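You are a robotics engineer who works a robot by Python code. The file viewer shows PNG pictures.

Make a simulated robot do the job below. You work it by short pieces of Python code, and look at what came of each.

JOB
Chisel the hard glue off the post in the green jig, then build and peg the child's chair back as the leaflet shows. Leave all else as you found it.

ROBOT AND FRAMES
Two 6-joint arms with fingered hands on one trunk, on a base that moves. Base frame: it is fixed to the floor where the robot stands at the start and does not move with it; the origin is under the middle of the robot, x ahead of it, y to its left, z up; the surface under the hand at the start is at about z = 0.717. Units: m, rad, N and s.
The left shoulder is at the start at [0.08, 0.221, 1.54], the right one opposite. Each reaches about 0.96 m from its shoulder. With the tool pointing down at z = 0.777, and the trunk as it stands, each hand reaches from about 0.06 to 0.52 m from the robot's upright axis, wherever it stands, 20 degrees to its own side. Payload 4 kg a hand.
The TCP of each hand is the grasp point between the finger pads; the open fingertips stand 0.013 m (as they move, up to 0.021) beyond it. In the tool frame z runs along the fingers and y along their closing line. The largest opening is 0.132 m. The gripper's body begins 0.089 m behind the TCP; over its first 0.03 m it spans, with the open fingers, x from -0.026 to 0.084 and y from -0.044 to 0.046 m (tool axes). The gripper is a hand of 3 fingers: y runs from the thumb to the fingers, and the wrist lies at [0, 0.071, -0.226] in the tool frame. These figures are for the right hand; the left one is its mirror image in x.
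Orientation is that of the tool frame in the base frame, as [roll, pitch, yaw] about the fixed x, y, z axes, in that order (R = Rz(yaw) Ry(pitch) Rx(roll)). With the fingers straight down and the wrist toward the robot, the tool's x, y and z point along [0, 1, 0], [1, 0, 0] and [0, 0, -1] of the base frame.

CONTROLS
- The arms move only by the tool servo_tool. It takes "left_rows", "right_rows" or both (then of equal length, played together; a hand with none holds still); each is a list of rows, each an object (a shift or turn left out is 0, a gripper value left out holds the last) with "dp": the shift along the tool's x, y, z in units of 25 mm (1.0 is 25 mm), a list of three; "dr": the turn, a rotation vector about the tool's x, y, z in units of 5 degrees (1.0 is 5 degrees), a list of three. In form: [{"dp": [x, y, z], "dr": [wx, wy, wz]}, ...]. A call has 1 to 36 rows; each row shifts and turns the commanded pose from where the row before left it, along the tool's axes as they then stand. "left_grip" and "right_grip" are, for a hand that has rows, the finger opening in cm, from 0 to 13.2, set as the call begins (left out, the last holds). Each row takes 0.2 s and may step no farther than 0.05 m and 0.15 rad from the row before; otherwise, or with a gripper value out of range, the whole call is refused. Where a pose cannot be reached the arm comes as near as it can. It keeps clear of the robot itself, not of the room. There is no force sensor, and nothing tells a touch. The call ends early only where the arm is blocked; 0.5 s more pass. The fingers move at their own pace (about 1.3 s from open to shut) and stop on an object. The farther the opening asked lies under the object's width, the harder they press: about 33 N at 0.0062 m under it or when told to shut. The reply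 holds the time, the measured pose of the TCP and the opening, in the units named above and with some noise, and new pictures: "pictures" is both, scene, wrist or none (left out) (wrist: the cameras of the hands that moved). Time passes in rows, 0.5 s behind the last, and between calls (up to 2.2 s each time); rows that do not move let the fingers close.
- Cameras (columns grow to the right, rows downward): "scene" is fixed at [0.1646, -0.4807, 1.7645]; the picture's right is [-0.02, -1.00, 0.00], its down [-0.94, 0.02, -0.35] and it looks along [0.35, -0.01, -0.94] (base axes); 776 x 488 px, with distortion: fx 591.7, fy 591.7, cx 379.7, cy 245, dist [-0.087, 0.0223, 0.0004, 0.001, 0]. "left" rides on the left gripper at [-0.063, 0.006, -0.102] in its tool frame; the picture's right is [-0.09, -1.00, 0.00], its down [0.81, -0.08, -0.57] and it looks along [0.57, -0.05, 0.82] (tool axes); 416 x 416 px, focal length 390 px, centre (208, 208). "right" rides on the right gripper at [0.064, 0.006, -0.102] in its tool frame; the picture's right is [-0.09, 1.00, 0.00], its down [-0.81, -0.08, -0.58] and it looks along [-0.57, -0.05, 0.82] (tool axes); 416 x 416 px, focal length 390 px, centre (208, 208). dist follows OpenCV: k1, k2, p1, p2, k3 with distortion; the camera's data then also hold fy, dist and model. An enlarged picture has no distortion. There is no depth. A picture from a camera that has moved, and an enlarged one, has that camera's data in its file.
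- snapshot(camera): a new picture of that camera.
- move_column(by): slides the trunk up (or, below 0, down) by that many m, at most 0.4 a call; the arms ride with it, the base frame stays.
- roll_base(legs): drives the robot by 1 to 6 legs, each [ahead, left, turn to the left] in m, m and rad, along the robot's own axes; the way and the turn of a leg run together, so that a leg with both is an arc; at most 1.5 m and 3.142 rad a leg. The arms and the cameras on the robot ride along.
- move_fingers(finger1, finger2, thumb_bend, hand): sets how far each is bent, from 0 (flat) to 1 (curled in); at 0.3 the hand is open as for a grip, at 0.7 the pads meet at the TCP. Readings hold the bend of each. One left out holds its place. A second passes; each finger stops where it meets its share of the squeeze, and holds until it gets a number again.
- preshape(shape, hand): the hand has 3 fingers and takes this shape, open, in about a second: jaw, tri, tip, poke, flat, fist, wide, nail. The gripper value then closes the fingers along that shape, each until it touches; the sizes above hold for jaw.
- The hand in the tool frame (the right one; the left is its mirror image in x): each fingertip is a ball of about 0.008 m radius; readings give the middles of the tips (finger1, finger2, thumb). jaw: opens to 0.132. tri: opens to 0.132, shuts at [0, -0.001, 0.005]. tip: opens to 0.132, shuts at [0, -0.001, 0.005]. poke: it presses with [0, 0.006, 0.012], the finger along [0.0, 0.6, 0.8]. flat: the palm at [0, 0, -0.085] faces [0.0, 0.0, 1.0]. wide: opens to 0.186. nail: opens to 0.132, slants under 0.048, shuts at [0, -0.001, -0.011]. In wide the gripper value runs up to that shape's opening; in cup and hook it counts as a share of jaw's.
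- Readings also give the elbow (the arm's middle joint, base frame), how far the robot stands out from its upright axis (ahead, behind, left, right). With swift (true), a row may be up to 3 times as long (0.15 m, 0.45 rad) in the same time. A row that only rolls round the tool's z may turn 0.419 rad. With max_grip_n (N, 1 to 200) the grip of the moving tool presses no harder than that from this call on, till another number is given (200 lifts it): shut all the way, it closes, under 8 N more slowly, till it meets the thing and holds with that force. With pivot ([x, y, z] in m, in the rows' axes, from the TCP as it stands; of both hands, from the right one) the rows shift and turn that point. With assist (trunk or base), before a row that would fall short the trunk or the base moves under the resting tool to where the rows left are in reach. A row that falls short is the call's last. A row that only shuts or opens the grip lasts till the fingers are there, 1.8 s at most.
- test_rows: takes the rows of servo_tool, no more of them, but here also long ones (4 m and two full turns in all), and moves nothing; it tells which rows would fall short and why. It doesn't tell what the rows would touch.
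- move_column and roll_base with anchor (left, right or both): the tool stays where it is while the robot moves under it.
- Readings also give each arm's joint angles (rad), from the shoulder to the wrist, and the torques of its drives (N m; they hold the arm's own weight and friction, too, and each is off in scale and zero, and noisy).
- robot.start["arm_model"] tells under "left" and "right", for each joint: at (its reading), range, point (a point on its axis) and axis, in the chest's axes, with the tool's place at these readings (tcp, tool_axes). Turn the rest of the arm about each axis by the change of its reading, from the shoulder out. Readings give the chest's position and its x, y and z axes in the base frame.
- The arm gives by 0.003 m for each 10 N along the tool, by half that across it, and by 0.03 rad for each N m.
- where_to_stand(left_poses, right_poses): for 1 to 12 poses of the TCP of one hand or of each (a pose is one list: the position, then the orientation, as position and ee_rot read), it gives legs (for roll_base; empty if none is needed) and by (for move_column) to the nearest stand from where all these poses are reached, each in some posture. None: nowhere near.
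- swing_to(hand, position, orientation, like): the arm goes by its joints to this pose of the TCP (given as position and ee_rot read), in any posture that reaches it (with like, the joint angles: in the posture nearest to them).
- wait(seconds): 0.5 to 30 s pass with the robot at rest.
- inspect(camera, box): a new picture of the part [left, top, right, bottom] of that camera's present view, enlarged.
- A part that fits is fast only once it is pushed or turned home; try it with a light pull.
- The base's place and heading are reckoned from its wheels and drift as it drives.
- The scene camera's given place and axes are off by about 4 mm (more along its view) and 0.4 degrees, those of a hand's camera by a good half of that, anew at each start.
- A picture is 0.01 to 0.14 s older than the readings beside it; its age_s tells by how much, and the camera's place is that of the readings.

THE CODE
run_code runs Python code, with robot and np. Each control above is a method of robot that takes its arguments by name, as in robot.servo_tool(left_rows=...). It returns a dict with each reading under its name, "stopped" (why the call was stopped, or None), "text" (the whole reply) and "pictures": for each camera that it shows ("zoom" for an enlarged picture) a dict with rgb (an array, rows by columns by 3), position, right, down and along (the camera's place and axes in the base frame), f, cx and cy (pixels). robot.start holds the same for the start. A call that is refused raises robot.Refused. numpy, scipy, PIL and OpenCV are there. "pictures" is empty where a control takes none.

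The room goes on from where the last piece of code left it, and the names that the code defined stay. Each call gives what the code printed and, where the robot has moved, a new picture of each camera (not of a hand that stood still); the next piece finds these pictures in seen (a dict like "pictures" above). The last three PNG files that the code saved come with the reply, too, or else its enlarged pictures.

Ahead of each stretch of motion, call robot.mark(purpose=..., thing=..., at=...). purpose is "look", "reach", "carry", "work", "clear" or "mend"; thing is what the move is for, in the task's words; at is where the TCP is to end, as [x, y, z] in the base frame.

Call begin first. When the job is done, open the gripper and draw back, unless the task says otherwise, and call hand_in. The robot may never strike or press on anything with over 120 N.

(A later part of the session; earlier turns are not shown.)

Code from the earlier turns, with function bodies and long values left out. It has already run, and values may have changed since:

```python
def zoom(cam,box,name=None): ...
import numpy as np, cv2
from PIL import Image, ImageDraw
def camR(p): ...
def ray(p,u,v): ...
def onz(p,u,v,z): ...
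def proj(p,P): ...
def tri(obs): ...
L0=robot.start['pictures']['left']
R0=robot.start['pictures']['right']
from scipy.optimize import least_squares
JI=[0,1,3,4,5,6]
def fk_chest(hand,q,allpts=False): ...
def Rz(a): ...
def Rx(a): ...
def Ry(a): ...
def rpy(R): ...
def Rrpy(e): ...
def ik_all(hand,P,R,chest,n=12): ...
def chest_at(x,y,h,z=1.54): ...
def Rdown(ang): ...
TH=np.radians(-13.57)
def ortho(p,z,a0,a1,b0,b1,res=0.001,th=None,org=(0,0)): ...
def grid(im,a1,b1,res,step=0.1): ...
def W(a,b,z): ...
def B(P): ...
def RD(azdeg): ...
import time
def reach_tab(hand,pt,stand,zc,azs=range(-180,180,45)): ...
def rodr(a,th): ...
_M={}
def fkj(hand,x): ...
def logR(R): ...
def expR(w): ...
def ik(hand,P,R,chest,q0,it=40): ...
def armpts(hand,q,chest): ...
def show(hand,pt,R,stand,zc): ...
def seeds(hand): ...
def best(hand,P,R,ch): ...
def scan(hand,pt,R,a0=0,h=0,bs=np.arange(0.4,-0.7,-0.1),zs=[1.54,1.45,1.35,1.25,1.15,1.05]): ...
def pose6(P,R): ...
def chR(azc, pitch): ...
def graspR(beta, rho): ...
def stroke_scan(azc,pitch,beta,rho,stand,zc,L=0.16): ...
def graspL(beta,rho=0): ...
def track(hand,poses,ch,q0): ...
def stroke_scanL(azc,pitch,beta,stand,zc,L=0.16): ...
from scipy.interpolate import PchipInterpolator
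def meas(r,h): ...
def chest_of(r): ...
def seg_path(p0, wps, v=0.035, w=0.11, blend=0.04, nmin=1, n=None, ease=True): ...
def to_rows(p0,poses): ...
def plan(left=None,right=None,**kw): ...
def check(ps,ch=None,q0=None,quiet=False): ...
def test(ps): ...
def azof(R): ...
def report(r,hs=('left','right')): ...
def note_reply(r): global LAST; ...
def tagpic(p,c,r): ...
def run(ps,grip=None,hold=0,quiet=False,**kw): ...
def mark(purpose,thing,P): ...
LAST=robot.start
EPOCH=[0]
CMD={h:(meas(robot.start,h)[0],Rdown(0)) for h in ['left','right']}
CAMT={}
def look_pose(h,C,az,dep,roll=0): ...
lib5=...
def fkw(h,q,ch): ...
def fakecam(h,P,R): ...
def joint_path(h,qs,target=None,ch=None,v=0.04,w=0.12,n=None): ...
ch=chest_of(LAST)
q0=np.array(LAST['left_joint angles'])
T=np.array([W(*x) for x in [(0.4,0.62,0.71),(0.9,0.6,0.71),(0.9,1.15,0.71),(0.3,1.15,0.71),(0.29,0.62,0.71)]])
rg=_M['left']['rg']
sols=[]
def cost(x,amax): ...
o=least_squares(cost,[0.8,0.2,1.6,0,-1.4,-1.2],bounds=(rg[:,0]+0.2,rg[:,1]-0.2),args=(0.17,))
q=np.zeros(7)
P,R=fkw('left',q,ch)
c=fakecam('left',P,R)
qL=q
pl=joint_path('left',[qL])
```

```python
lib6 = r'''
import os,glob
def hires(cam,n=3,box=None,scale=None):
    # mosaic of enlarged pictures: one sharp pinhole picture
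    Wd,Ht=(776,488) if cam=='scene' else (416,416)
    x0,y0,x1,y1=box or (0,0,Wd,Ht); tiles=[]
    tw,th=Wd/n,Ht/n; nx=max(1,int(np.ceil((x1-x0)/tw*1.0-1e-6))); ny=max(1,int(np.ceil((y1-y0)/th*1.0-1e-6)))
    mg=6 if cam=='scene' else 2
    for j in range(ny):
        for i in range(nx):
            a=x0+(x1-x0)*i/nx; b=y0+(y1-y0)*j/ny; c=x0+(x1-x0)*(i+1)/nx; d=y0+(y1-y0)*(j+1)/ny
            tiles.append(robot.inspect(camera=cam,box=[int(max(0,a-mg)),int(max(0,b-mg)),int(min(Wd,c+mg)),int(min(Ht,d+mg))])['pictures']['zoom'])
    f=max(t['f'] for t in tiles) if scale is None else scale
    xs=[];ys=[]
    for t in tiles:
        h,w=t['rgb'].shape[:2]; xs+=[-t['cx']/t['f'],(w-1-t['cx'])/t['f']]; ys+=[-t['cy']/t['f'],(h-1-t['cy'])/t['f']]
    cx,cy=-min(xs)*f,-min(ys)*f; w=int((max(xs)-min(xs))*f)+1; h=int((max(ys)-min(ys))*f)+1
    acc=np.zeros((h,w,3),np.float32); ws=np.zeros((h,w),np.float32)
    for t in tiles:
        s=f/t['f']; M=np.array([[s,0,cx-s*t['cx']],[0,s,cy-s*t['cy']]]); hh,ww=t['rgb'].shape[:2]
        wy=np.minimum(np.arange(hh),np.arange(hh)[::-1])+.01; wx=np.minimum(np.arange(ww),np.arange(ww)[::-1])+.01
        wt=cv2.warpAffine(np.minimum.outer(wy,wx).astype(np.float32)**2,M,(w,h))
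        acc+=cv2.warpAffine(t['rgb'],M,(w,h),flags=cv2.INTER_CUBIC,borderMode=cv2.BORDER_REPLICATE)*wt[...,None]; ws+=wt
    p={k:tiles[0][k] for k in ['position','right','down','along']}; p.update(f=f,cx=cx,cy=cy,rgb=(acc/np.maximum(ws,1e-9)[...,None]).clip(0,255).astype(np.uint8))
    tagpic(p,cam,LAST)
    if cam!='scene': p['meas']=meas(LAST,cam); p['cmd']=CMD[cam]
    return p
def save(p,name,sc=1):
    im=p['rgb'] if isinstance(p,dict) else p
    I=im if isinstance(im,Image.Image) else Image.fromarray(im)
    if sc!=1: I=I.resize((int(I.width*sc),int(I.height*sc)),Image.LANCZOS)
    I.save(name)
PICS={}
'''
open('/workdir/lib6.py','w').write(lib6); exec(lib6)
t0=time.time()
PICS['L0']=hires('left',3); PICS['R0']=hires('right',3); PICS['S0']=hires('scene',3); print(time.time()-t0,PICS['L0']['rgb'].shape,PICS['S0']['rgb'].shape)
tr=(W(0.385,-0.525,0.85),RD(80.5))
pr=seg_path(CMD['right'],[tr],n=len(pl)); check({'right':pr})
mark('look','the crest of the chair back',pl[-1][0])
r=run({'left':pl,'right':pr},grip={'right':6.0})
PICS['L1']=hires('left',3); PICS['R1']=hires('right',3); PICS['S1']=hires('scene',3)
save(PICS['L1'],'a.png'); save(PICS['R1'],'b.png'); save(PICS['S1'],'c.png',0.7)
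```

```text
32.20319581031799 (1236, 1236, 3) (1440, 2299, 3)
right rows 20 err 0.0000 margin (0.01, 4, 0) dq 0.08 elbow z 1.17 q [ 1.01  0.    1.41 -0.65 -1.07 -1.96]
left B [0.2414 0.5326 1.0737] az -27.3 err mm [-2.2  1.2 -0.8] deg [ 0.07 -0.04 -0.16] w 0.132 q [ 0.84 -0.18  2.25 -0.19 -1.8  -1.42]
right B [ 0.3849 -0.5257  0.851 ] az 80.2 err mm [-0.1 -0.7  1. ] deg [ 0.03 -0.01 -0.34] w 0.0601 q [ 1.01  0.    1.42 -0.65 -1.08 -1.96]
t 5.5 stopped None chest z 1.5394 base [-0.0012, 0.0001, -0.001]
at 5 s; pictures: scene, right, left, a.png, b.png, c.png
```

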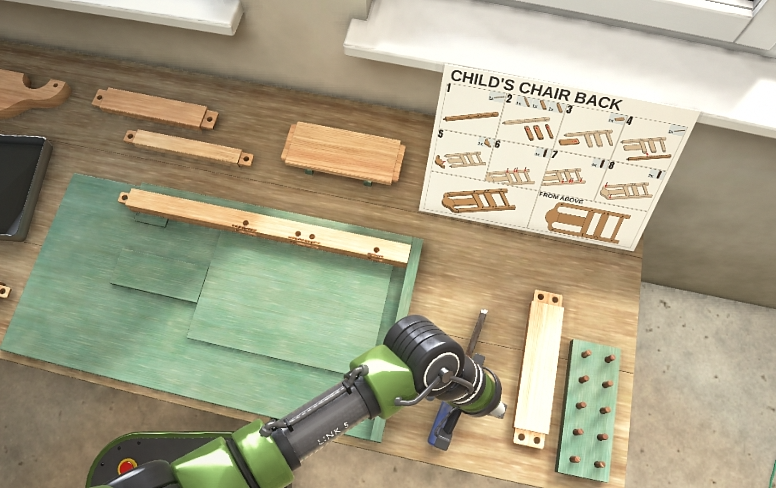

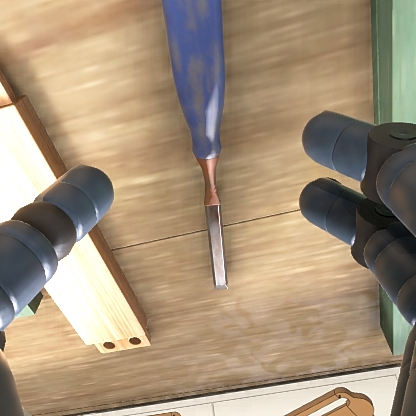

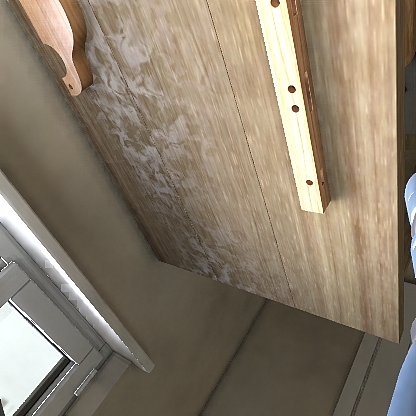

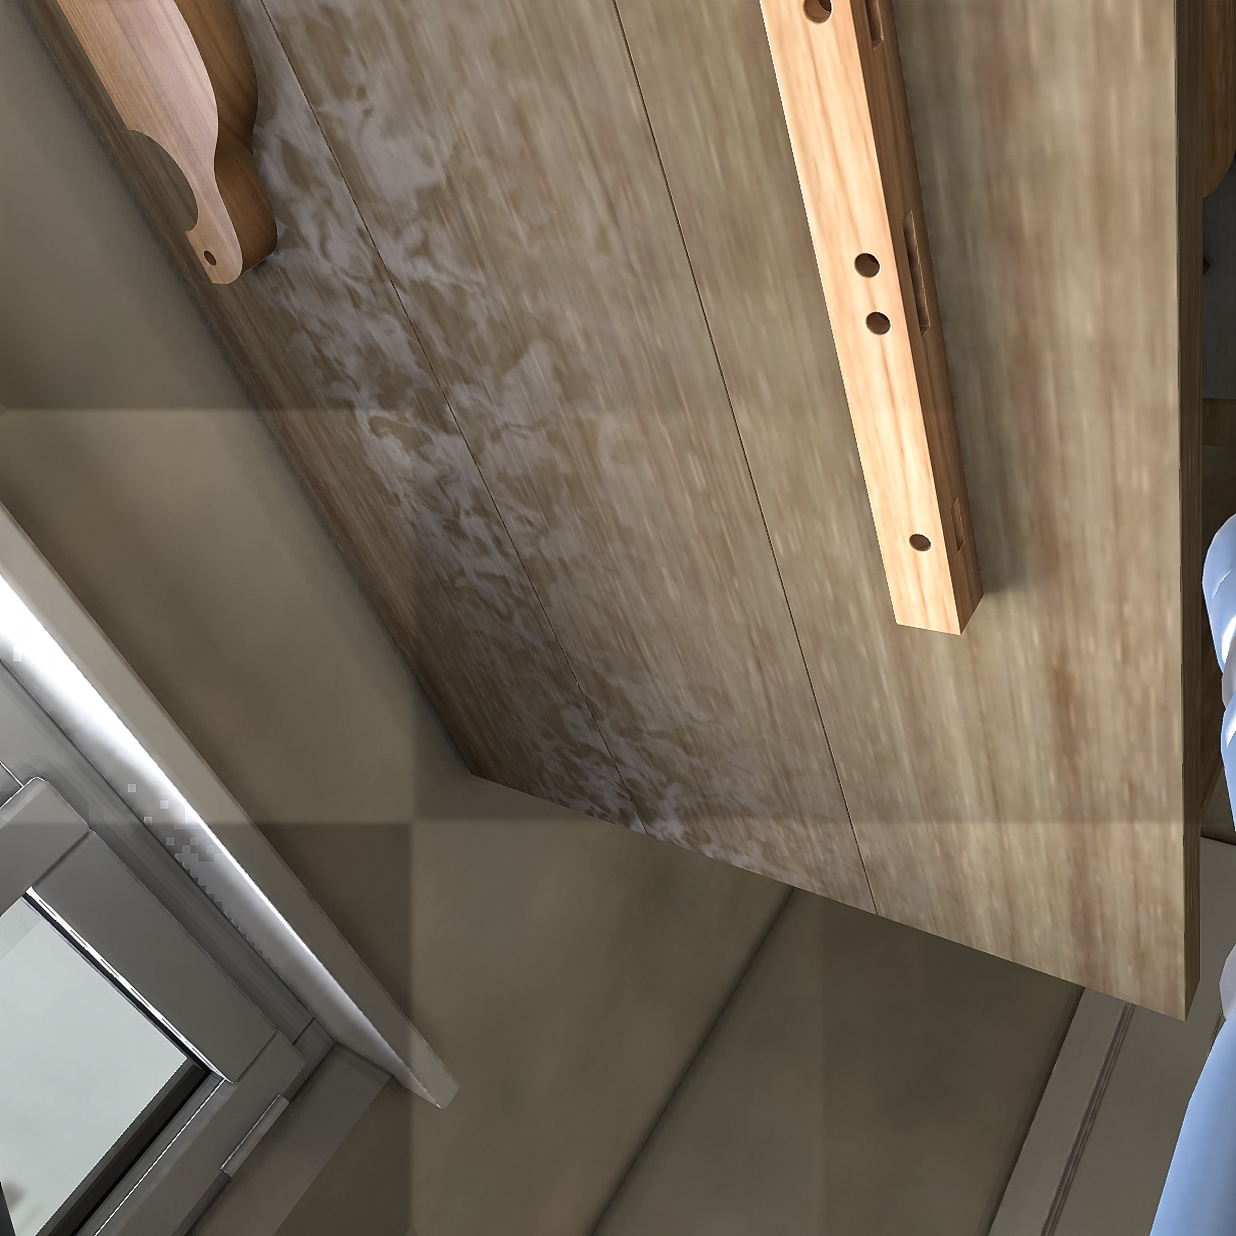

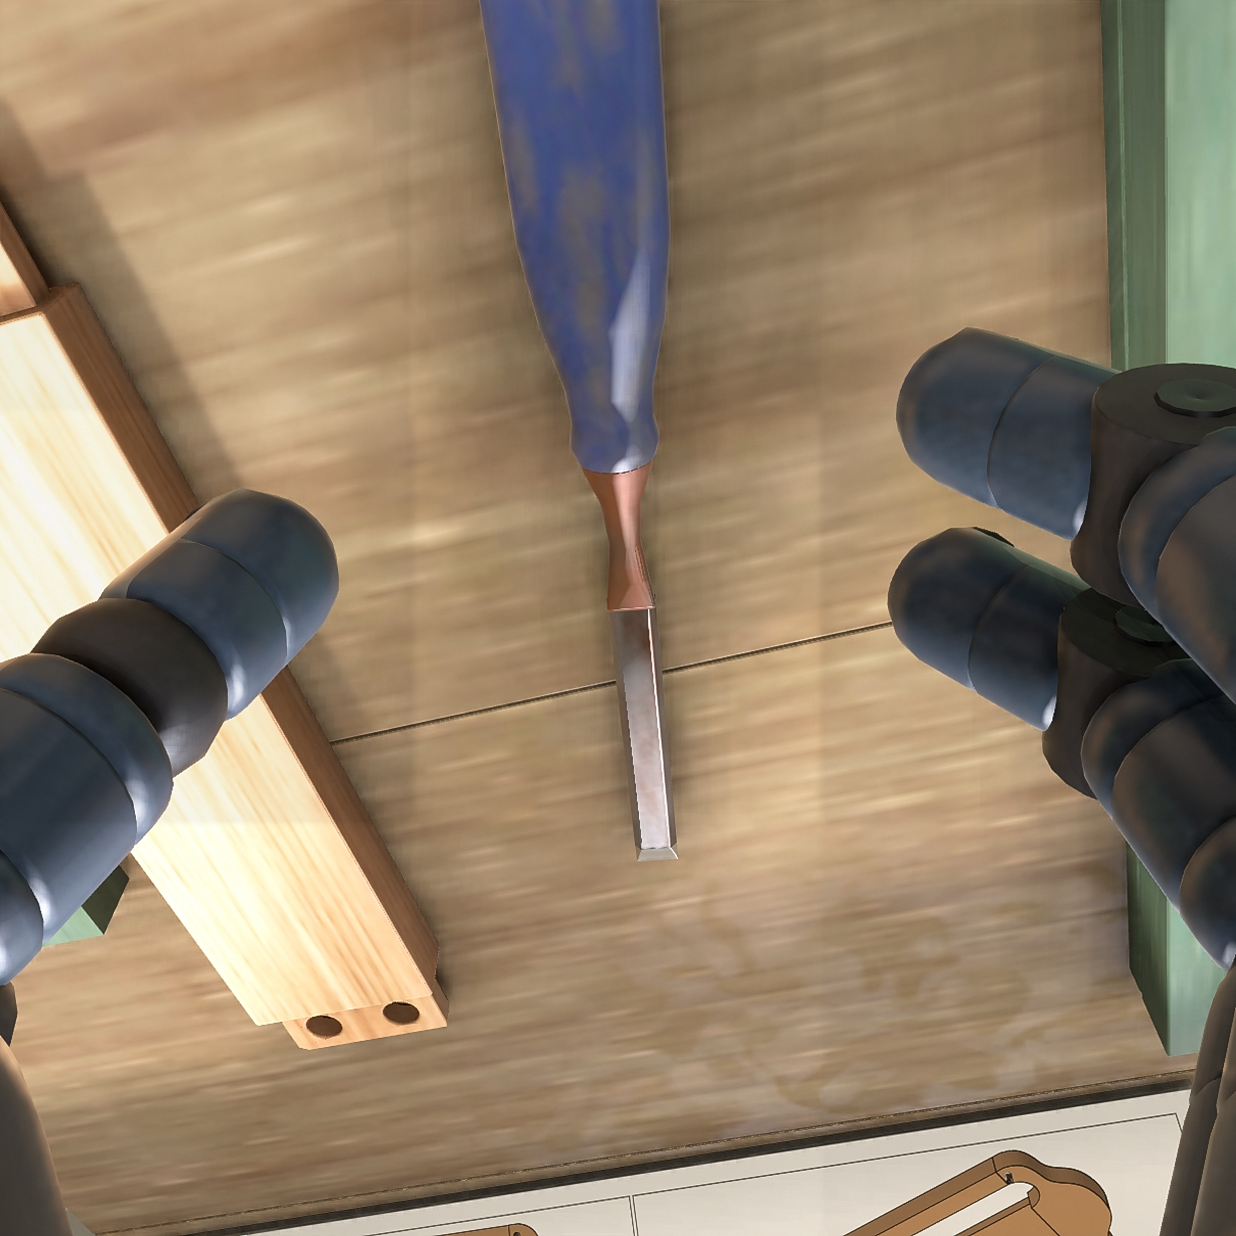

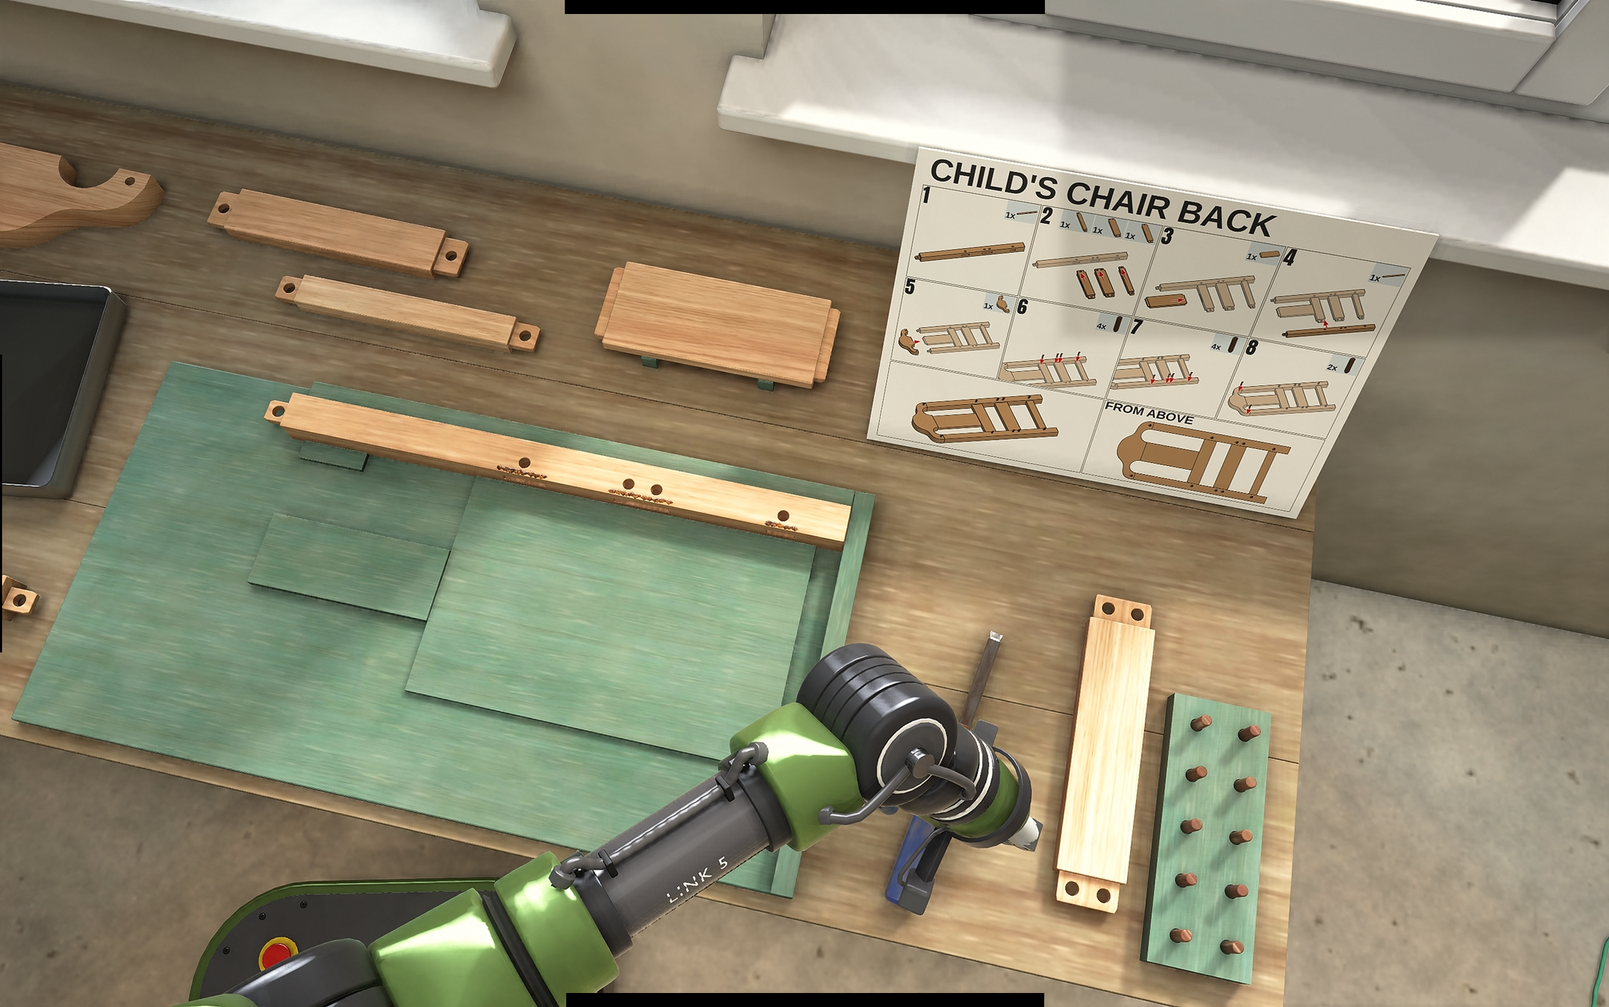

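```python
z=zoom('left',[380,0,416,180]); im=(255*(z['rgb']/255.)**0.6).astype(np.uint8); save(im,'a.png',2)
z=zoom('left',[300,150,416,416]); im=(255*(z['rgb']/255.)**0.6).astype(np.uint8); save(im,'b.png',2)
p=hires('scene',6,box=(215,195,425,275)); save(p,'c.png'); PICS['S1post']=p
L1=PICS['L1']
for uv in [(1215,195),(1215,400),(1215,445),(1205,265),(1215,790),(1203,838)]:
    print(uv,[B(onz(L1,*uv,z)).round(2) for z in [0,0.2,0.45]])
```

```text
(1215, 195) [array([0.44, 1.  , 0.  ]), array([0.39, 0.91, 0.2 ]), array([0.33, 0.79, 0.45])]
(1215, 400) [array([0.44, 1.23, 0.  ]), array([0.39, 1.09, 0.2 ]), array([0.33, 0.93, 0.45])]
(1215, 445) [array([0.44, 1.29, 0.  ]), array([0.39, 1.14, 0.2 ]), array([0.33, 0.96, 0.45])]
(1205, 265) [array([0.45, 1.07, 0.  ]), array([0.4 , 0.97, 0.2 ]), array([0.34, 0.83, 0.45])]
(1215, 790) [array([0.43, 1.87, 0.  ]), array([0.39, 1.62, 0.2 ]), array([0.33, 1.31, 0.45])]
(1203, 838) [array([0.45, 1.98, 0.  ]), array([0.4 , 1.72, 0.2 ]), array([0.34, 1.38, 0.45])]
at 5 s; pictures: a.png, b.png, c.png
```

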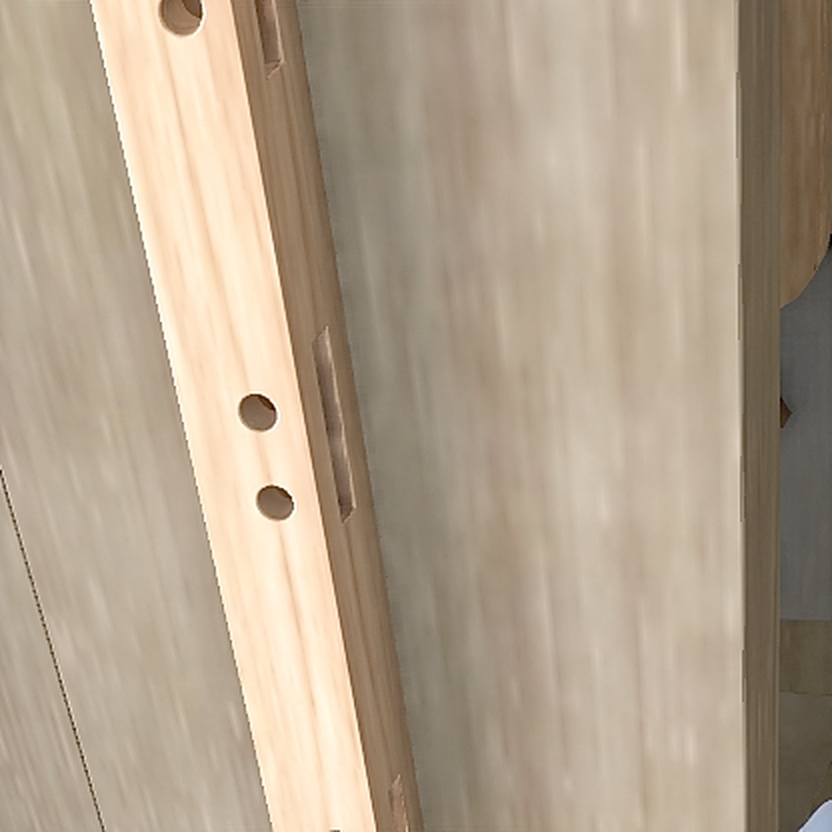

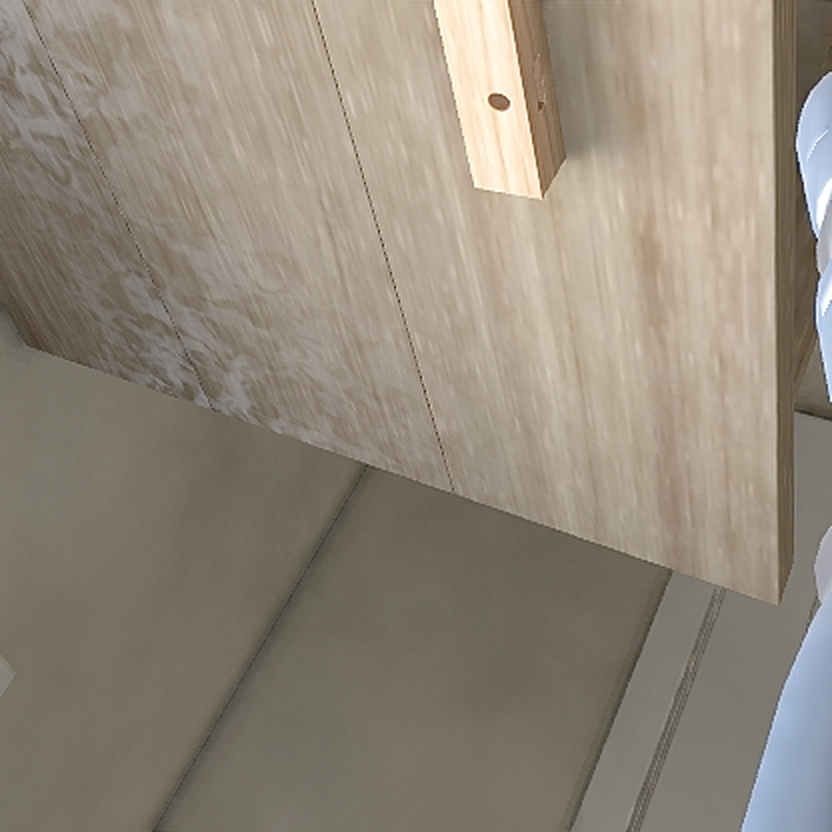

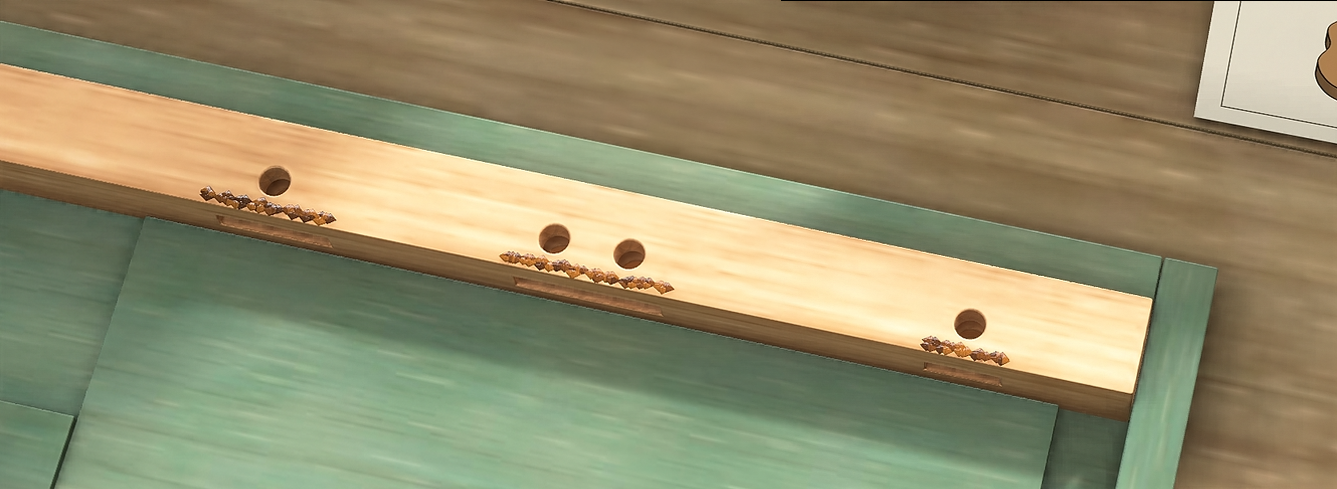

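```python
for k in ['L0','L1','R0','R1']:
    p=PICS[k]
    for w in ['meas','cmd']:
        P,R=p[w]; print(k,w,(R.T@(p['position']-P)*1000).round(2),np.degrees(logR(CAMT[p['cam']][1].T@R.T@camR(p))).round(3))
lib7 = r'''
def crop(p,box,sc=4,name=None,pts=None,step=None,gamma=1):
    x0,y0,x1,y1=[int(b) for b in box]; M=np.array([[sc,0,-sc*x0],[0,sc,-sc*y0]],float)
    im=cv2.warpAffine(p['rgb'],M,(int((x1-x0)*sc),int((y1-y0)*sc)),flags=cv2.INTER_CUBIC)
    if gamma!=1: im=(255*(im/255.)**gamma).astype(np.uint8)
    I=Image.fromarray(im); d=ImageDraw.Draw(I)
    if step:
        for x in range((x0//step+1)*step,x1,step): d.line([(x-x0)*sc,0,(x-x0)*sc,8],fill=(0,255,255)); d.text(((x-x0)*sc+2,8),str(x),fill=(0,255,255))
        for y in range((y0//step+1)*step,y1,step): d.line([0,(y-y0)*sc,8,(y-y0)*sc],fill=(0,255,255)); d.text((10,(y-y0)*sc-4),str(y),fill=(0,255,255))
    if pts is not None:
        for u,v in np.reshape(pts,(-1,2)):
            x,y=(u-x0)*sc,(v-y0)*sc; d.ellipse([x-1,y-1,x+1,y+1],fill=(0,255,0))
    if name: I.save(name)
    return I
def sheet(ims,name,cols=5):
    w=max(i.width for i in ims); h=max(i.height for i in ims); S=Image.new('RGB',(w*min(cols,len(ims)),h*int(np.ceil(len(ims)/cols))))
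    for k,i in enumerate(ims): S.paste(i,((k%cols)*w,(k//cols)*h))
    S.save(name)
def samp(im,uv):
    uv=np.asarray(uv,np.float32); sh=uv.shape[:-1]; u=uv.reshape(sh[0],-1,2)
    return cv2.remap(im,u[...,0],u[...,1],cv2.INTER_CUBIC,borderMode=cv2.BORDER_REPLICATE).reshape(sh+im.shape[2:])
def hole(p,uv,z,r=0.0053,sign=1,span=0.003,nrm=None):
    # fits a level circle (dark inside) near pixel uv; returns the pixel of its middle, radius, rms, edge pixels
    g=cv2.GaussianBlur(p['rgb'].astype(np.float32).mean(2),(0,0),0.7); C=onz(p,uv[0],uv[1],z)
    th=np.linspace(0,2*np.pi,72,endpoint=False); D=np.stack([np.cos(th),np.sin(th),0*th],1)
    for sp in [span,span*0.5,span*0.3]:
        rr=np.linspace(r-sp,r+sp,61); G=samp(g,proj(p,C+D[:,None]*rr[None,:,None])); dG=sign*np.gradient(G,axis=1)
        k=dG[:,2:-2].argmax(1)+2; st=dG[np.arange(72),k]
        re=np.array([ (lambda w,x:(w*x).sum()/max(w.sum(),1e-9))(np.maximum(dG[i,max(0,k[i]-8):k[i]+9]-0.5*st[i],0),rr[max(0,k[i]-8):k[i]+9]) for i in range(72)])
        E=C+D*np.where(re>0,re,r)[:,None]; w=np.clip(st/np.median(st),0,1)
        s=least_squares(lambda x:w*(np.hypot(E[:,0]-x[0],E[:,1]-x[1])-x[2]),[C[0],C[1],r],loss='cauchy',f_scale=0.00012)
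        C=np.array([s.x[0],s.x[1],z]); r=s.x[2]
    return proj(p,C),r,float(np.median(np.abs(s.fun))),proj(p,C+D*r)
OBS={}
def addholes(key,items,name='a.png',**kw):
    p=PICS[key]; ims=[]
    for nm,uv,z in items:
        c,r,e,pts=hole(p,uv,z,**kw); OBS[(key,nm)]=c; R_=np.abs(pts-c).max()*1.7
        print(key,nm,c.round(1),'r %.2f e %.2f'%(r*1000,e*1000)); ims.append(crop(p,(c[0]-R_,c[1]-R_,c[0]+R_,c[1]+R_),sc=80/R_,pts=pts[::3]))
    return ims
'''
open('/workdir/lib7.py','w').write(lib7); exec(lib7)
s=1/0.7
def mp(src,dst,uv):
    o,d=ray(src,*uv); return proj(dst,o+d)
ims=addholes('S1',[('p1t',(278*s,411*s),0.74),('p1a',(524.5*s,462.5*s),0.752),('p1b',(628.5*s,484*s),0.752),('p1c',(657*s,489.5*s),0.752),('p1d',(783*s,515.5*s),0.752),
 ('w1',(1108*s,608*s),0.723),('w2',(1137.5*s,614*s),0.723),('w3',(1072*s,888*s),0.723),('w4',(1103*s,895*s),0.723),('p2t',(19*s,600*s),0.73),
 ('m1',(223*s,208*s),0.723),('m2',(451*s,256*s),0.723),('n1',(289*s,288*s),0.723),('n2',(525*s,335.5*s),0.723),('c1',(129.5*s,181*s),0.74)])
ims+=addholes('R1',[('w1',(401,1013),0.723),('w2',(324,1026),0.723)])
ims+=addholes('R0',[(n,mp(R0,PICS['R0'],uv),z) for n,uv,z in [('p1d',(373,106),0.752),('w1',(244,364),0.723),('w2',(240,378),0.723),('w3',(11,342),0.723),('w4',(14,358),0.723)]])
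ims+=addholes('L0',[(n,mp(L0,PICS['L0'],uv),z) for n,uv,z in [('p1t',(96.5,110),0.74),('p2t',(260,290),0.73),('p2a',(200.5,402),0.74)]])
ims+=addholes('L1',[('p2a',(818,9),0.74),('p2b',(867,265),0.74),('p2c',(878,323),0.74),('p2d',(920,542),0.74),('c2',(210,258),0.74)])
sheet(ims,'a.png',8)
```

```text
L0 meas [ -64.4     6.13 -102.43] [0. 0. 0.]
L0 cmd [ -64.6    6.2 -102.3] [-0.117  0.026  0.004]
L1 meas [ -65.02    6.77 -102.45] [-0.039  0.185 -0.048]
L1 cmd [ -64.7     3.87 -103.06] [-0.017  0.034  0.053]
R0 meas [  64.19    7.67 -102.79] [0. 0. 0.]
R0 cmd [  64.     7.8 -102.9] [ 0.1   -0.057 -0.195]
R1 meas [  62.81    7.96 -102.3 ] [-0.014  0.101 -0.231]
R1 cmd [  62.76    7.59 -103.3 ] [-0.011 -0.067  0.067]
S1 p1t [397.4 587.6] r 5.89 e 0.11
S1 p1a [749.  661.4] r 5.45 e 0.10
S1 p1b [897.7 691.7] r 5.47 e 0.11
S1 p1c [937.6 700. ] r 5.52 e 0.11
S1 p1d [1118.9  737.2] r 5.43 e 0.14
S1 w1 [1583.2  869.6] r 5.89 e 0.08
S1 w2 [1624.8  878.3] r 5.90 e 0.07
S1 w3 [1531.4 1270.2] r 5.86 e 0.09
S1 w4 [1576.4 1280.3] r 5.87 e 0.09
S1 p2t [ 27.4 857.9] r 5.94 e 0.10
S1 m1 [319.2 297.5] r 5.81 e 0.10
S1 m2 [644.1 365.2] r 5.89 e 0.10
S1 n1 [412.9 411.1] r 5.87 e 0.09
S1 n2 [749.9 479.7] r 5.92 e 0.11
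S1 c1 [185.1 258.7] r 5.17 e 0.10
R1 w1 [ 400.8 1013. ] r 5.82 e 0.07
R1 w2 [ 323.7 1026.1] r 5.80 e 0.06
R0 p1d [1108.3  317. ] r 5.49 e 0.06
R0 w1 [ 726.3 1081.5] r 5.80 e 0.09
R0 w2 [ 712.5 1122. ] r 5.79 e 0.12
R0 w3 [  30.1 1020.4] r 5.78 e 0.08
R0 w4 [  40.4 1065.2] r 5.80 e 0.08
L0 p1t [286.8 328.7] r 5.95 e 0.04
L0 p2t [772.3 860.8] r 5.83 e 0.07
L0 p2a [ 595.2 1195. ] r 5.32 e 0.16
L1 p2a [816.9   6.5] r 5.58 e 0.04
L1 p2b [866.4 265. ] r 5.49 e 0.07
L1 p2c [877.5 323. ] r 5.49 e 0.08
L1 p2d [919.5 542.2] r 5.45 e 0.11
L1 c2 [209.7 257.7] r 5.14 e 0.12
at 5 s; pictures: a.png
```

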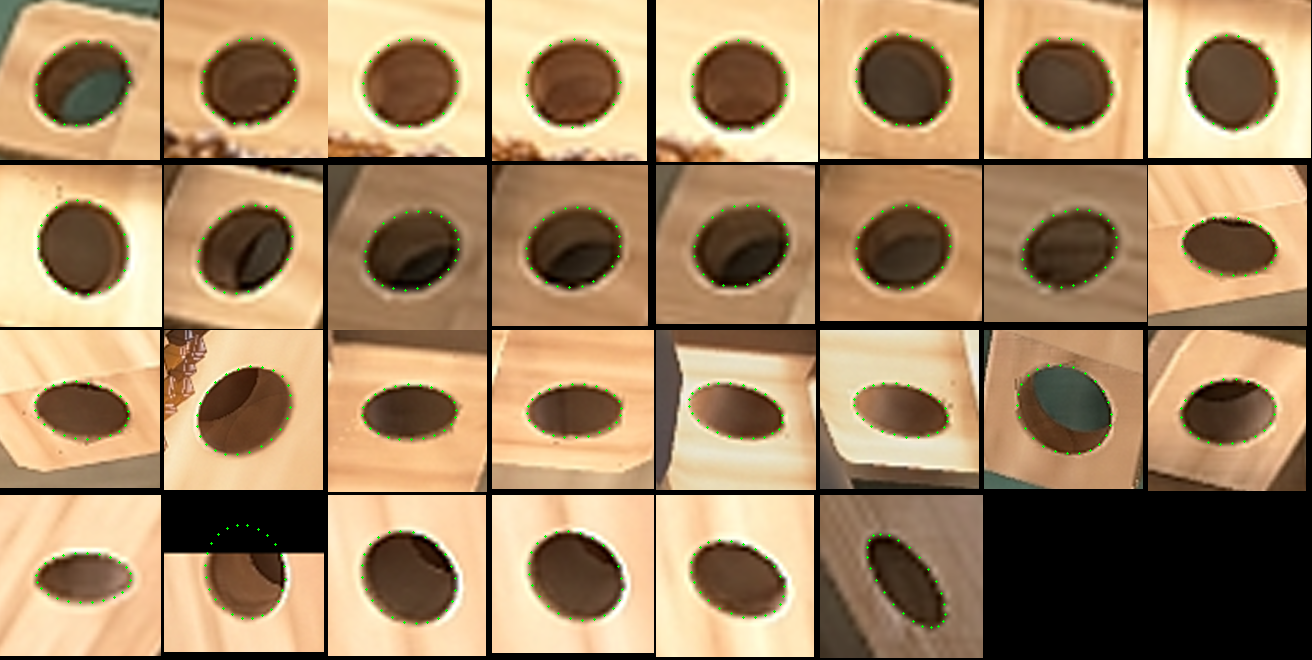

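```python
lib8 = r'''
CAL={'left':np.zeros(6),'right':np.zeros(6),'scene':np.zeros(6)}
EOFF={0:np.zeros(3)}; EPIV={0:np.zeros(3)}; PTS={}; ZG=[]; PN={}; EXTRA=[]
def e2w(e,P,R=None,off=None):
    o=EOFF[e] if off is None else off; Q=rodr(np.array([0,0,1.]),o[2]); Pw=(np.asarray(P)-EPIV[e])@Q.T+EPIV[e]+np.array([o[0],o[1],0])
    return Pw if R is None else (Pw,Q@R)
def w2e(e,P,R=None):
    o=EOFF[e]; Q=rodr(np.array([0,0,1.]),o[2]); Pe=(np.asarray(P)-EPIV[e]-np.array([o[0],o[1],0]))@Q+EPIV[e]
    return Pe if R is None else (Pe,Q.T@R)
def cal(p,c=None,n=None,off=None,world=True):
    if isinstance(p,str): n=PN.get(p) if n is None else n; p=PICS[p]
    c=CAL[p['cam']] if c is None else c
    if n is not None: c=c+n
    if '_R' not in p: p['_R']=camR(p)
    R=p['_R']; P=p['position']+R@c[:3]; R=R@expR(c[3:])
    if p['cam']!='scene' and world: P,R=e2w(p['epoch'],P,R,off)
    q=dict(p); q.update(position=P,right=R[:,0],down=R[:,1],along=R[:,2]); q['_R']=R
    return q
def ba(verbose=True,sp=0.0003,sr=0.0008):
    keys=sorted({k for k,n in OBS}); names=sorted({n for k,n in OBS}); hk=[k for k in keys if PICS[k]['cam']!='scene']
    eps=sorted({PICS[k]['epoch'] for k in hk}-{0})
    for n in names:
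        if n not in PTS:
            ob=[(cal(k),*OBS[(k,m)]) for k,m in OBS if m==n]
            PTS[n]=onz(*ob[0],0.74) if len({tuple(o[0]['position'].round(2)) for o in ob})<2 else tri(ob)[0]
    cams=['left','right','scene']; i1=18; i2=i1+6*len(hk); i3=i2+3*len(eps)
    x0=np.r_[np.concatenate([CAL[c] for c in cams]),np.concatenate([PN.get(k,np.zeros(6)) for k in hk]),np.concatenate([EOFF[e] for e in eps]+[np.zeros(0)]),np.concatenate([PTS[n] for n in names])]
    idx={n:i for i,n in enumerate(names)}; byk={k:([idx[n] for kk,n in OBS if kk==k],np.array([OBS[(kk,n)] for kk,n in OBS if kk==k])) for k in keys}
    pri=np.r_[[.0022]*3,[.004]*3,[.0022]*3,[.004]*3,.004,.004,.007,[.007]*3]
    def unpack(x):
        return {c:x[6*i:6*i+6] for i,c in enumerate(cams)},{k:x[i1+6*i:i1+6*i+6] for i,k in enumerate(hk)},{e:x[i2+3*i:i2+3*i+3] for i,e in enumerate(eps)},x[i3:].reshape(-1,3)
    def res(x,det=False):
        C,N,E,X=unpack(x); r=[x[:18]/pri,x[i1:i2]/np.tile([sp]*3+[sr]*3,len(hk)),x[i2:i3]/0.05]; D={}
        for k in keys:
            p=PICS[k]; q=cal(p,C[p['cam']],N.get(k),E.get(p['epoch'])); ii,uv=byk[k]
            c=(X[ii]-q['position'])@q['_R']; e=(c[:,:2]/c[:,2:]-(uv-[p['cx'],p['cy']])/p['f'])
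            D[k]=e*c[:,2:]*1000; r.append((e/np.hypot(0.0003,0.0001/c[:,2:])).ravel())
        for g in ZG:
            z=X[[idx[n] for n in g if n in idx],2]; r.append((z-z.mean())/0.0001)
        r.append((X[:,2]-0.74)/0.2)
        for f in EXTRA: r.append(np.atleast_1d(f(lambda n:X[idx[n]],C)))
        return D if det else np.concatenate(r)
    s=least_squares(res,x0,x_scale=0.001,loss='soft_l1',f_scale=2.,max_nfev=25)
    C,N,E,X=unpack(s.x); CAL.update({c:v.copy() for c,v in C.items()}); PN.update({k:v.copy() for k,v in N.items()}); EOFF.update({k:v.copy() for k,v in E.items()})
    for n in names: PTS[n]=X[idx[n]].copy()
    cov=np.linalg.inv(s.jac.T@s.jac); sd=np.sqrt(np.diag(cov))
    print('cost %.1f'%s.cost)
    for i,c in enumerate(cams): print(c,(CAL[c][:3]*1000).round(2),np.degrees(CAL[c][3:]).round(3),'+-',(sd[6*i:6*i+3]*1000).round(2),np.degrees(sd[6*i+3:6*i+6]).round(3))
    for i,e in enumerate(eps): print('epoch',e,(EOFF[e][:2]*1000).round(2),np.degrees(EOFF[e][2]).round(3),'+-',(sd[i2+3*i:i2+3*i+2]*1000).round(2),np.degrees(sd[i2+3*i+2]).round(3))
    D=res(s.x,True)
    for k in keys:
        m=np.abs(D[k]).max(1)
        if verbose or m.max()>0.6: print(k,'max res mm %.2f'%m.max(),names[byk[k][0][m.argmax()]],*([(PN[k][:3]*1000).round(2),np.degrees(PN[k][3:]).round(3)] if k in hk else []))
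    if verbose:
        for n in names: print('  %6s'%n,B(PTS[n]).round(4),(sd[i3+3*idx[n]:i3+3*idx[n]+3]*1000).round(1))
'''
open('/workdir/lib8.py','w').write(lib8); exec(lib8)
OBS.pop(('L0','p2a'),None); OBS.pop(('L1','p2a'),None)
OBS[('L0','p2a')]=np.array([595.2,1195.]); OBS[('L1','p2a')]=np.array([816.9,6.5])
ZG[:]=[['w1','w2','w3','w4','m1','m2','n1','n2'],['p1a','p1b','p1c','p1d'],['p2a','p2b','p2c','p2d'],['c1','c2']]
ba()
```

```text
cost 6.3
left [ 1.46 -0.01  2.05] [-0.131  0.124 -0.092] +- [2.17 1.94 1.82] [0.226 0.224 0.198]
right [-0.17  1.02 -1.95] [-0.184  0.049 -0.004] +- [1.19 1.91 1.87] [0.205 0.145 0.115]
scene [-0.8   3.21  1.61] [-0.005  0.177 -0.131] +- [3.39 3.78 3.57] [0.206 0.175 0.119]
L0 max res mm 0.03 p2a [ 0.09 -0.05 -0.  ] [0.007 0.017 0.001]
L1 max res mm 0.02 p2a [-0.06  0.05  0.03] [-0.011 -0.011 -0.004]
R0 max res mm 0.05 w1 [ 0.02 -0.08  0.01] [0.01  0.008 0.001]
R1 max res mm 0.03 w2 [-0.02  0.09 -0.05] [-0.016 -0.006 -0.002]
S1 max res mm 0.91 p1d
      c1 [0.8493 0.4013 0.738 ] [104.7  92.7 141.4]
      c2 [0.8524 0.6668 0.738 ] [250.9  13.1 141.4]
      m1 [0.8463 0.3022 0.725 ] [3.6 3.8 3.5]
      m2 [0.8429 0.0516 0.725 ] [2.9 2.5 3.5]
      n1 [0.7709 0.2006 0.725 ] [3.  3.3 3.5]
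      n2 [ 0.7699 -0.0502  0.725 ] [2.4 2.1 3.5]
     p1a [ 0.627  -0.0992  0.7535] [2.  1.9 4. ]
     p1b [ 0.6274 -0.2     0.7535] [1.8 1.5 4. ]
     p1c [ 0.6275 -0.2268  0.7535] [1.7 1.4 4. ]
     p1d [ 0.6275 -0.3466  0.7535] [1.5 1.2 4. ]
     p1t [0.6314 0.1511 0.7426] [4.  3.6 7.6]
     p2a [0.3971 0.5782 0.7354] [3.  2.5 2.9]
     p2b [0.3965 0.6796 0.7354] [3.3 2.5 2.9]
     p2c [0.3963 0.7066 0.7354] [3.4 2.5 2.9]
     p2d [0.3956 0.8276 0.7354] [3.8 2.7 2.9]
     p2t [0.405  0.3225 0.7262] [2.2 3.6 3.1]
      w1 [ 0.6139 -0.6572  0.725 ] [1.1 1.  3.5]
      w2 [ 0.6139 -0.684   0.725 ] [1.1 1.  3.5]
      w3 [ 0.3622 -0.6569  0.725 ] [1.4 0.9 3.5]
      w4 [ 0.3622 -0.6838  0.725 ] [1.5 1.  3.5]
at 5 s; pictures: none, as the robot has not moved
```

```python
print(LAST['right_fingertips'],LAST['right_bend'],LAST['right_width'])
def toolcam(p,use=True):
    # camera in the tool frame (mean mount)
    h=p['cam']; t,Rc=MOUNT[h]; c=CAL[h] if use else np.zeros(6)
    P=t+Rc@c[:3]; R=Rc@expR(c[3:]); q=dict(p); q.update(position=P,right=R[:,0],down=R[:,1],along=R[:,2]); return q
def update_mount():
    global MOUNT; MOUNT={}
    for h in ['left','right']:
        ts=[];rs=[]
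        for p in list(PICS.values())+CAMLOG:
            if p['cam']==h and 'meas' in p:
                P,R=p['meas']; ts.append(R.T@(p['position']-P)); rs.append(logR(CAMT[h][1].T@R.T@camR(p)))
        ts=np.unique(np.round(ts,6),axis=0); rs=np.unique(np.round(rs,6),axis=0)
        MOUNT[h]=(ts.mean(0),CAMT[h][1]@expR(rs.mean(0))); print(h,len(ts),(ts.mean(0)*1000).round(2),(ts.std(0)*1000).round(2),np.degrees(rs.std(0)).round(3))
CAMLOG=[]
def tagpic(p,c,r):
    p['cam']=c; p['t']=r.get('t',LAST['t']); p['epoch']=EPOCH[0]
    if c in ('left','right') and c+'_position' in r:
        p['meas']=meas(r,c); p['tips']=np.array(r[c+'_fingertips']); p['width']=r[c+'_width']; CAMLOG.append({k:v for k,v in p.items() if k!='rgb'})
update_mount()
def sph(q,C,r,n=60):
    d=C-q['position']; L=np.linalg.norm(d); d/=L; u=np.cross(d,[1,0,0.]); u/=np.linalg.norm(u); v=np.cross(d,u); th=np.linspace(0,2*np.pi,n)
    return proj(q,C-d*r*r/L+np.sqrt(1-(r/L)**2)*r*(np.outer(np.cos(th),u)+np.outer(np.sin(th),v)))
q=toolcam(PICS['R1'],False); pts=np.vstack([sph(q,np.array(c),0.008) for c in LAST['right_fingertips']])
crop(PICS['R1'],(100,280,1180,760),1.4,'a.png',pts=pts,step=50)
```

```text
[[0.012, 0.0381, 0.0049], [-0.0125, 0.038, 0.0049], [-0.0001, -0.0393, 0.0031]] [0.52, 0.52, 0.52] 0.0601
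left 2 [ -64.71    6.45 -102.44] [0.31 0.32 0.01] [0.02  0.092 0.024]
right 2 [  63.5     7.82 -102.54] [0.69 0.14 0.25] [0.007 0.051 0.116]
at 5 s; pictures: a.png
```

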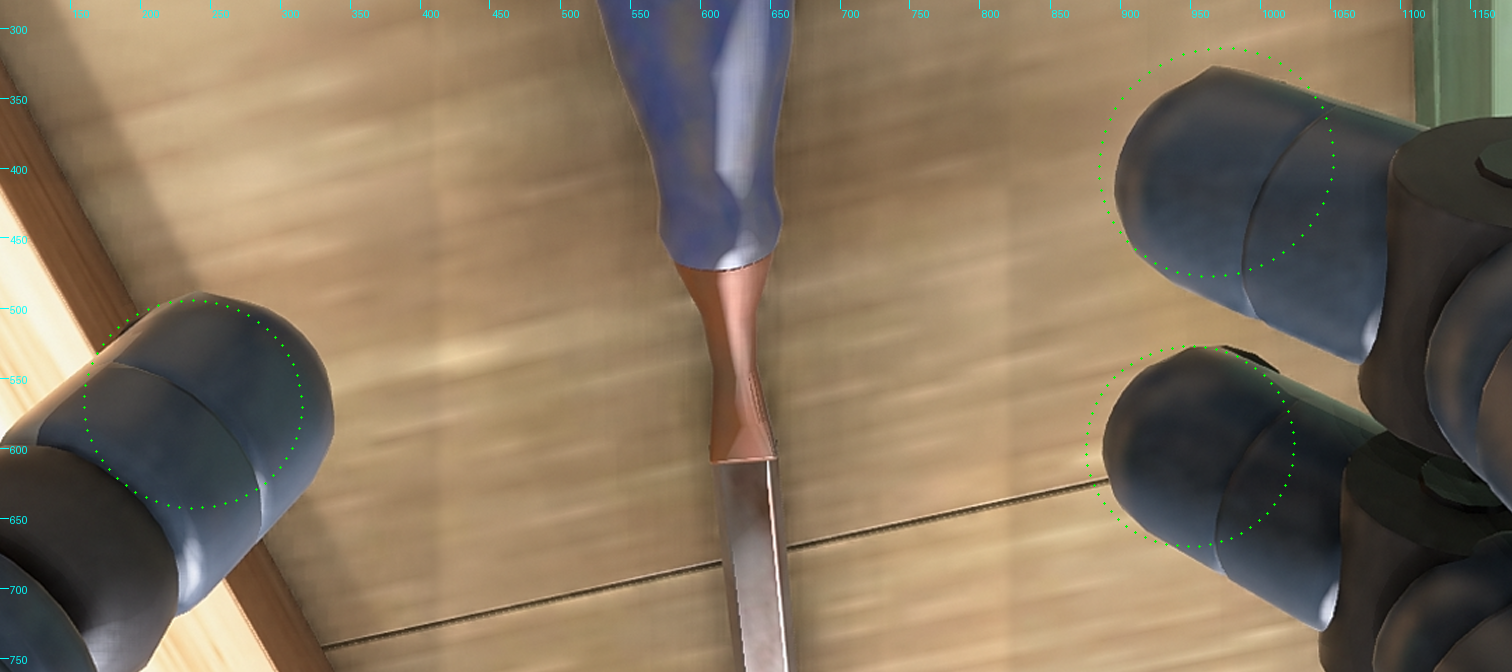

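```python
def stroke_scan(azc,pitch,beta,rho,stand,zc,L=0.17):
    p=W(stand[0],stand[1],0); ch=chest_at(p[0],p[1],TH+np.radians(stand[2]),zc); C=chR(azc,pitch); R=C@graspR(beta,rho)
    poses=[(W(0.618,b,0.754)-C[:,0]*L,R) for b in [-0.06,-0.15,-0.25,-0.385]]
    o=track('right',poses,ch,[0,0.8,0,0.6,0,-1.8,0])
    k=min(o,key=lambda x:x[2] if x[1]<1e-3 else -1)
    return '%.2f/%d'%(k[2],k[3]) if k[1]<1e-3 else ' --   '
zs_=[1.56,1.53,1.50,1.47,1.44,1.41]
print(zs_)
for stand in [(0,0,13.57),(0,0.08,13.57),(0,0,30),(0,0.08,30),(0,0,45),(0,0.08,45),(0,-0.05,60),(0,0,60)]:
  for azc,beta,rho in [(-88,12,0),(-88,25,0),(-88,12,10)]:
    print('%18s'%(stand,),azc,beta,'%2d'%rho,' '.join(stroke_scan(azc,12,beta,rho,stand,zc) for zc in zs_))
R1c=cal('R1'); R0c=cal('R0'); S1c=cal('S0')
crop(PICS['R0'],(0,660,720,960),2,'a.png',step=50); crop(PICS['S0'],(1240,880,1500,1340),3,'b.png',step=25); crop(PICS['R1'],(560,420,720,880),3,'c.png',step=25)
```

```text
[1.56, 1.53, 1.5, 1.47, 1.44, 1.41]
     (0, 0, 13.57) -88 12  0  --     --     --     --     --     --   
     (0, 0, 13.57) -88 25  0  --     --     --     --     --     --   
     (0, 0, 13.57) -88 12 10  --     --     --     --     --     --   
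  (0, 0.08, 13.57) -88 12  0  --     --     --     --     --     --   
  (0, 0.08, 13.57) -88 25  0  --     --     --     --     --     --   
  (0, 0.08, 13.57) -88 12 10  --     --     --    0.16/4 0.05/4  --   
        (0, 0, 30) -88 12  0  --     --     --     --     --     --   
        (0, 0, 30) -88 25  0  --     --     --     --     --     --   
        (0, 0, 30) -88 12 10  --     --    0.19/4 0.09/4  --     --   
     (0, 0.08, 30) -88 12  0  --     --    0.13/4 0.00/4  --     --   
     (0, 0.08, 30) -88 25  0  --     --     --    0.01/4  --     --   
     (0, 0.08, 30) -88 12 10  --    0.30/4 0.18/4 0.07/4  --     --   
        (0, 0, 45) -88 12  0  --     --    0.05/4  --     --     --   
        (0, 0, 45) -88 25  0  --     --     --     --     --     --   
        (0, 0, 45) -88 12 10 0.37/4 0.25/4 0.14/4 0.04/4  --     --   
     (0, 0.08, 45) -88 12  0  --     --    0.06/4  --     --     --   
     (0, 0.08, 45) -88 25  0  --     --    0.06/4  --     --     --   
     (0, 0.08, 45) -88 12 10 0.38/4 0.25/4 0.14/4 0.04/4  --     --   
    (0, -0.05, 60) -88 12  0  --    0.15/4 0.03/4  --     --     --   
    (0, -0.05, 60) -88 25  0  --     --    0.03/4  --     --     --   
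    (0, -0.05, 60) -88 12 10 0.34/4 0.23/4 0.12/4 0.03/4  --     --   
        (0, 0, 60) -88 12  0  --    0.16/4 0.03/4  --     --     --   
        (0, 0, 60) -88 25  0  --    0.16/4 0.04/4  --     --     --   
        (0, 0, 60) -88 12 10 0.35/4 0.23/4 0.13/4 0.03/4  --     --
at 5 s; pictures: a.png, b.png, c.png
```

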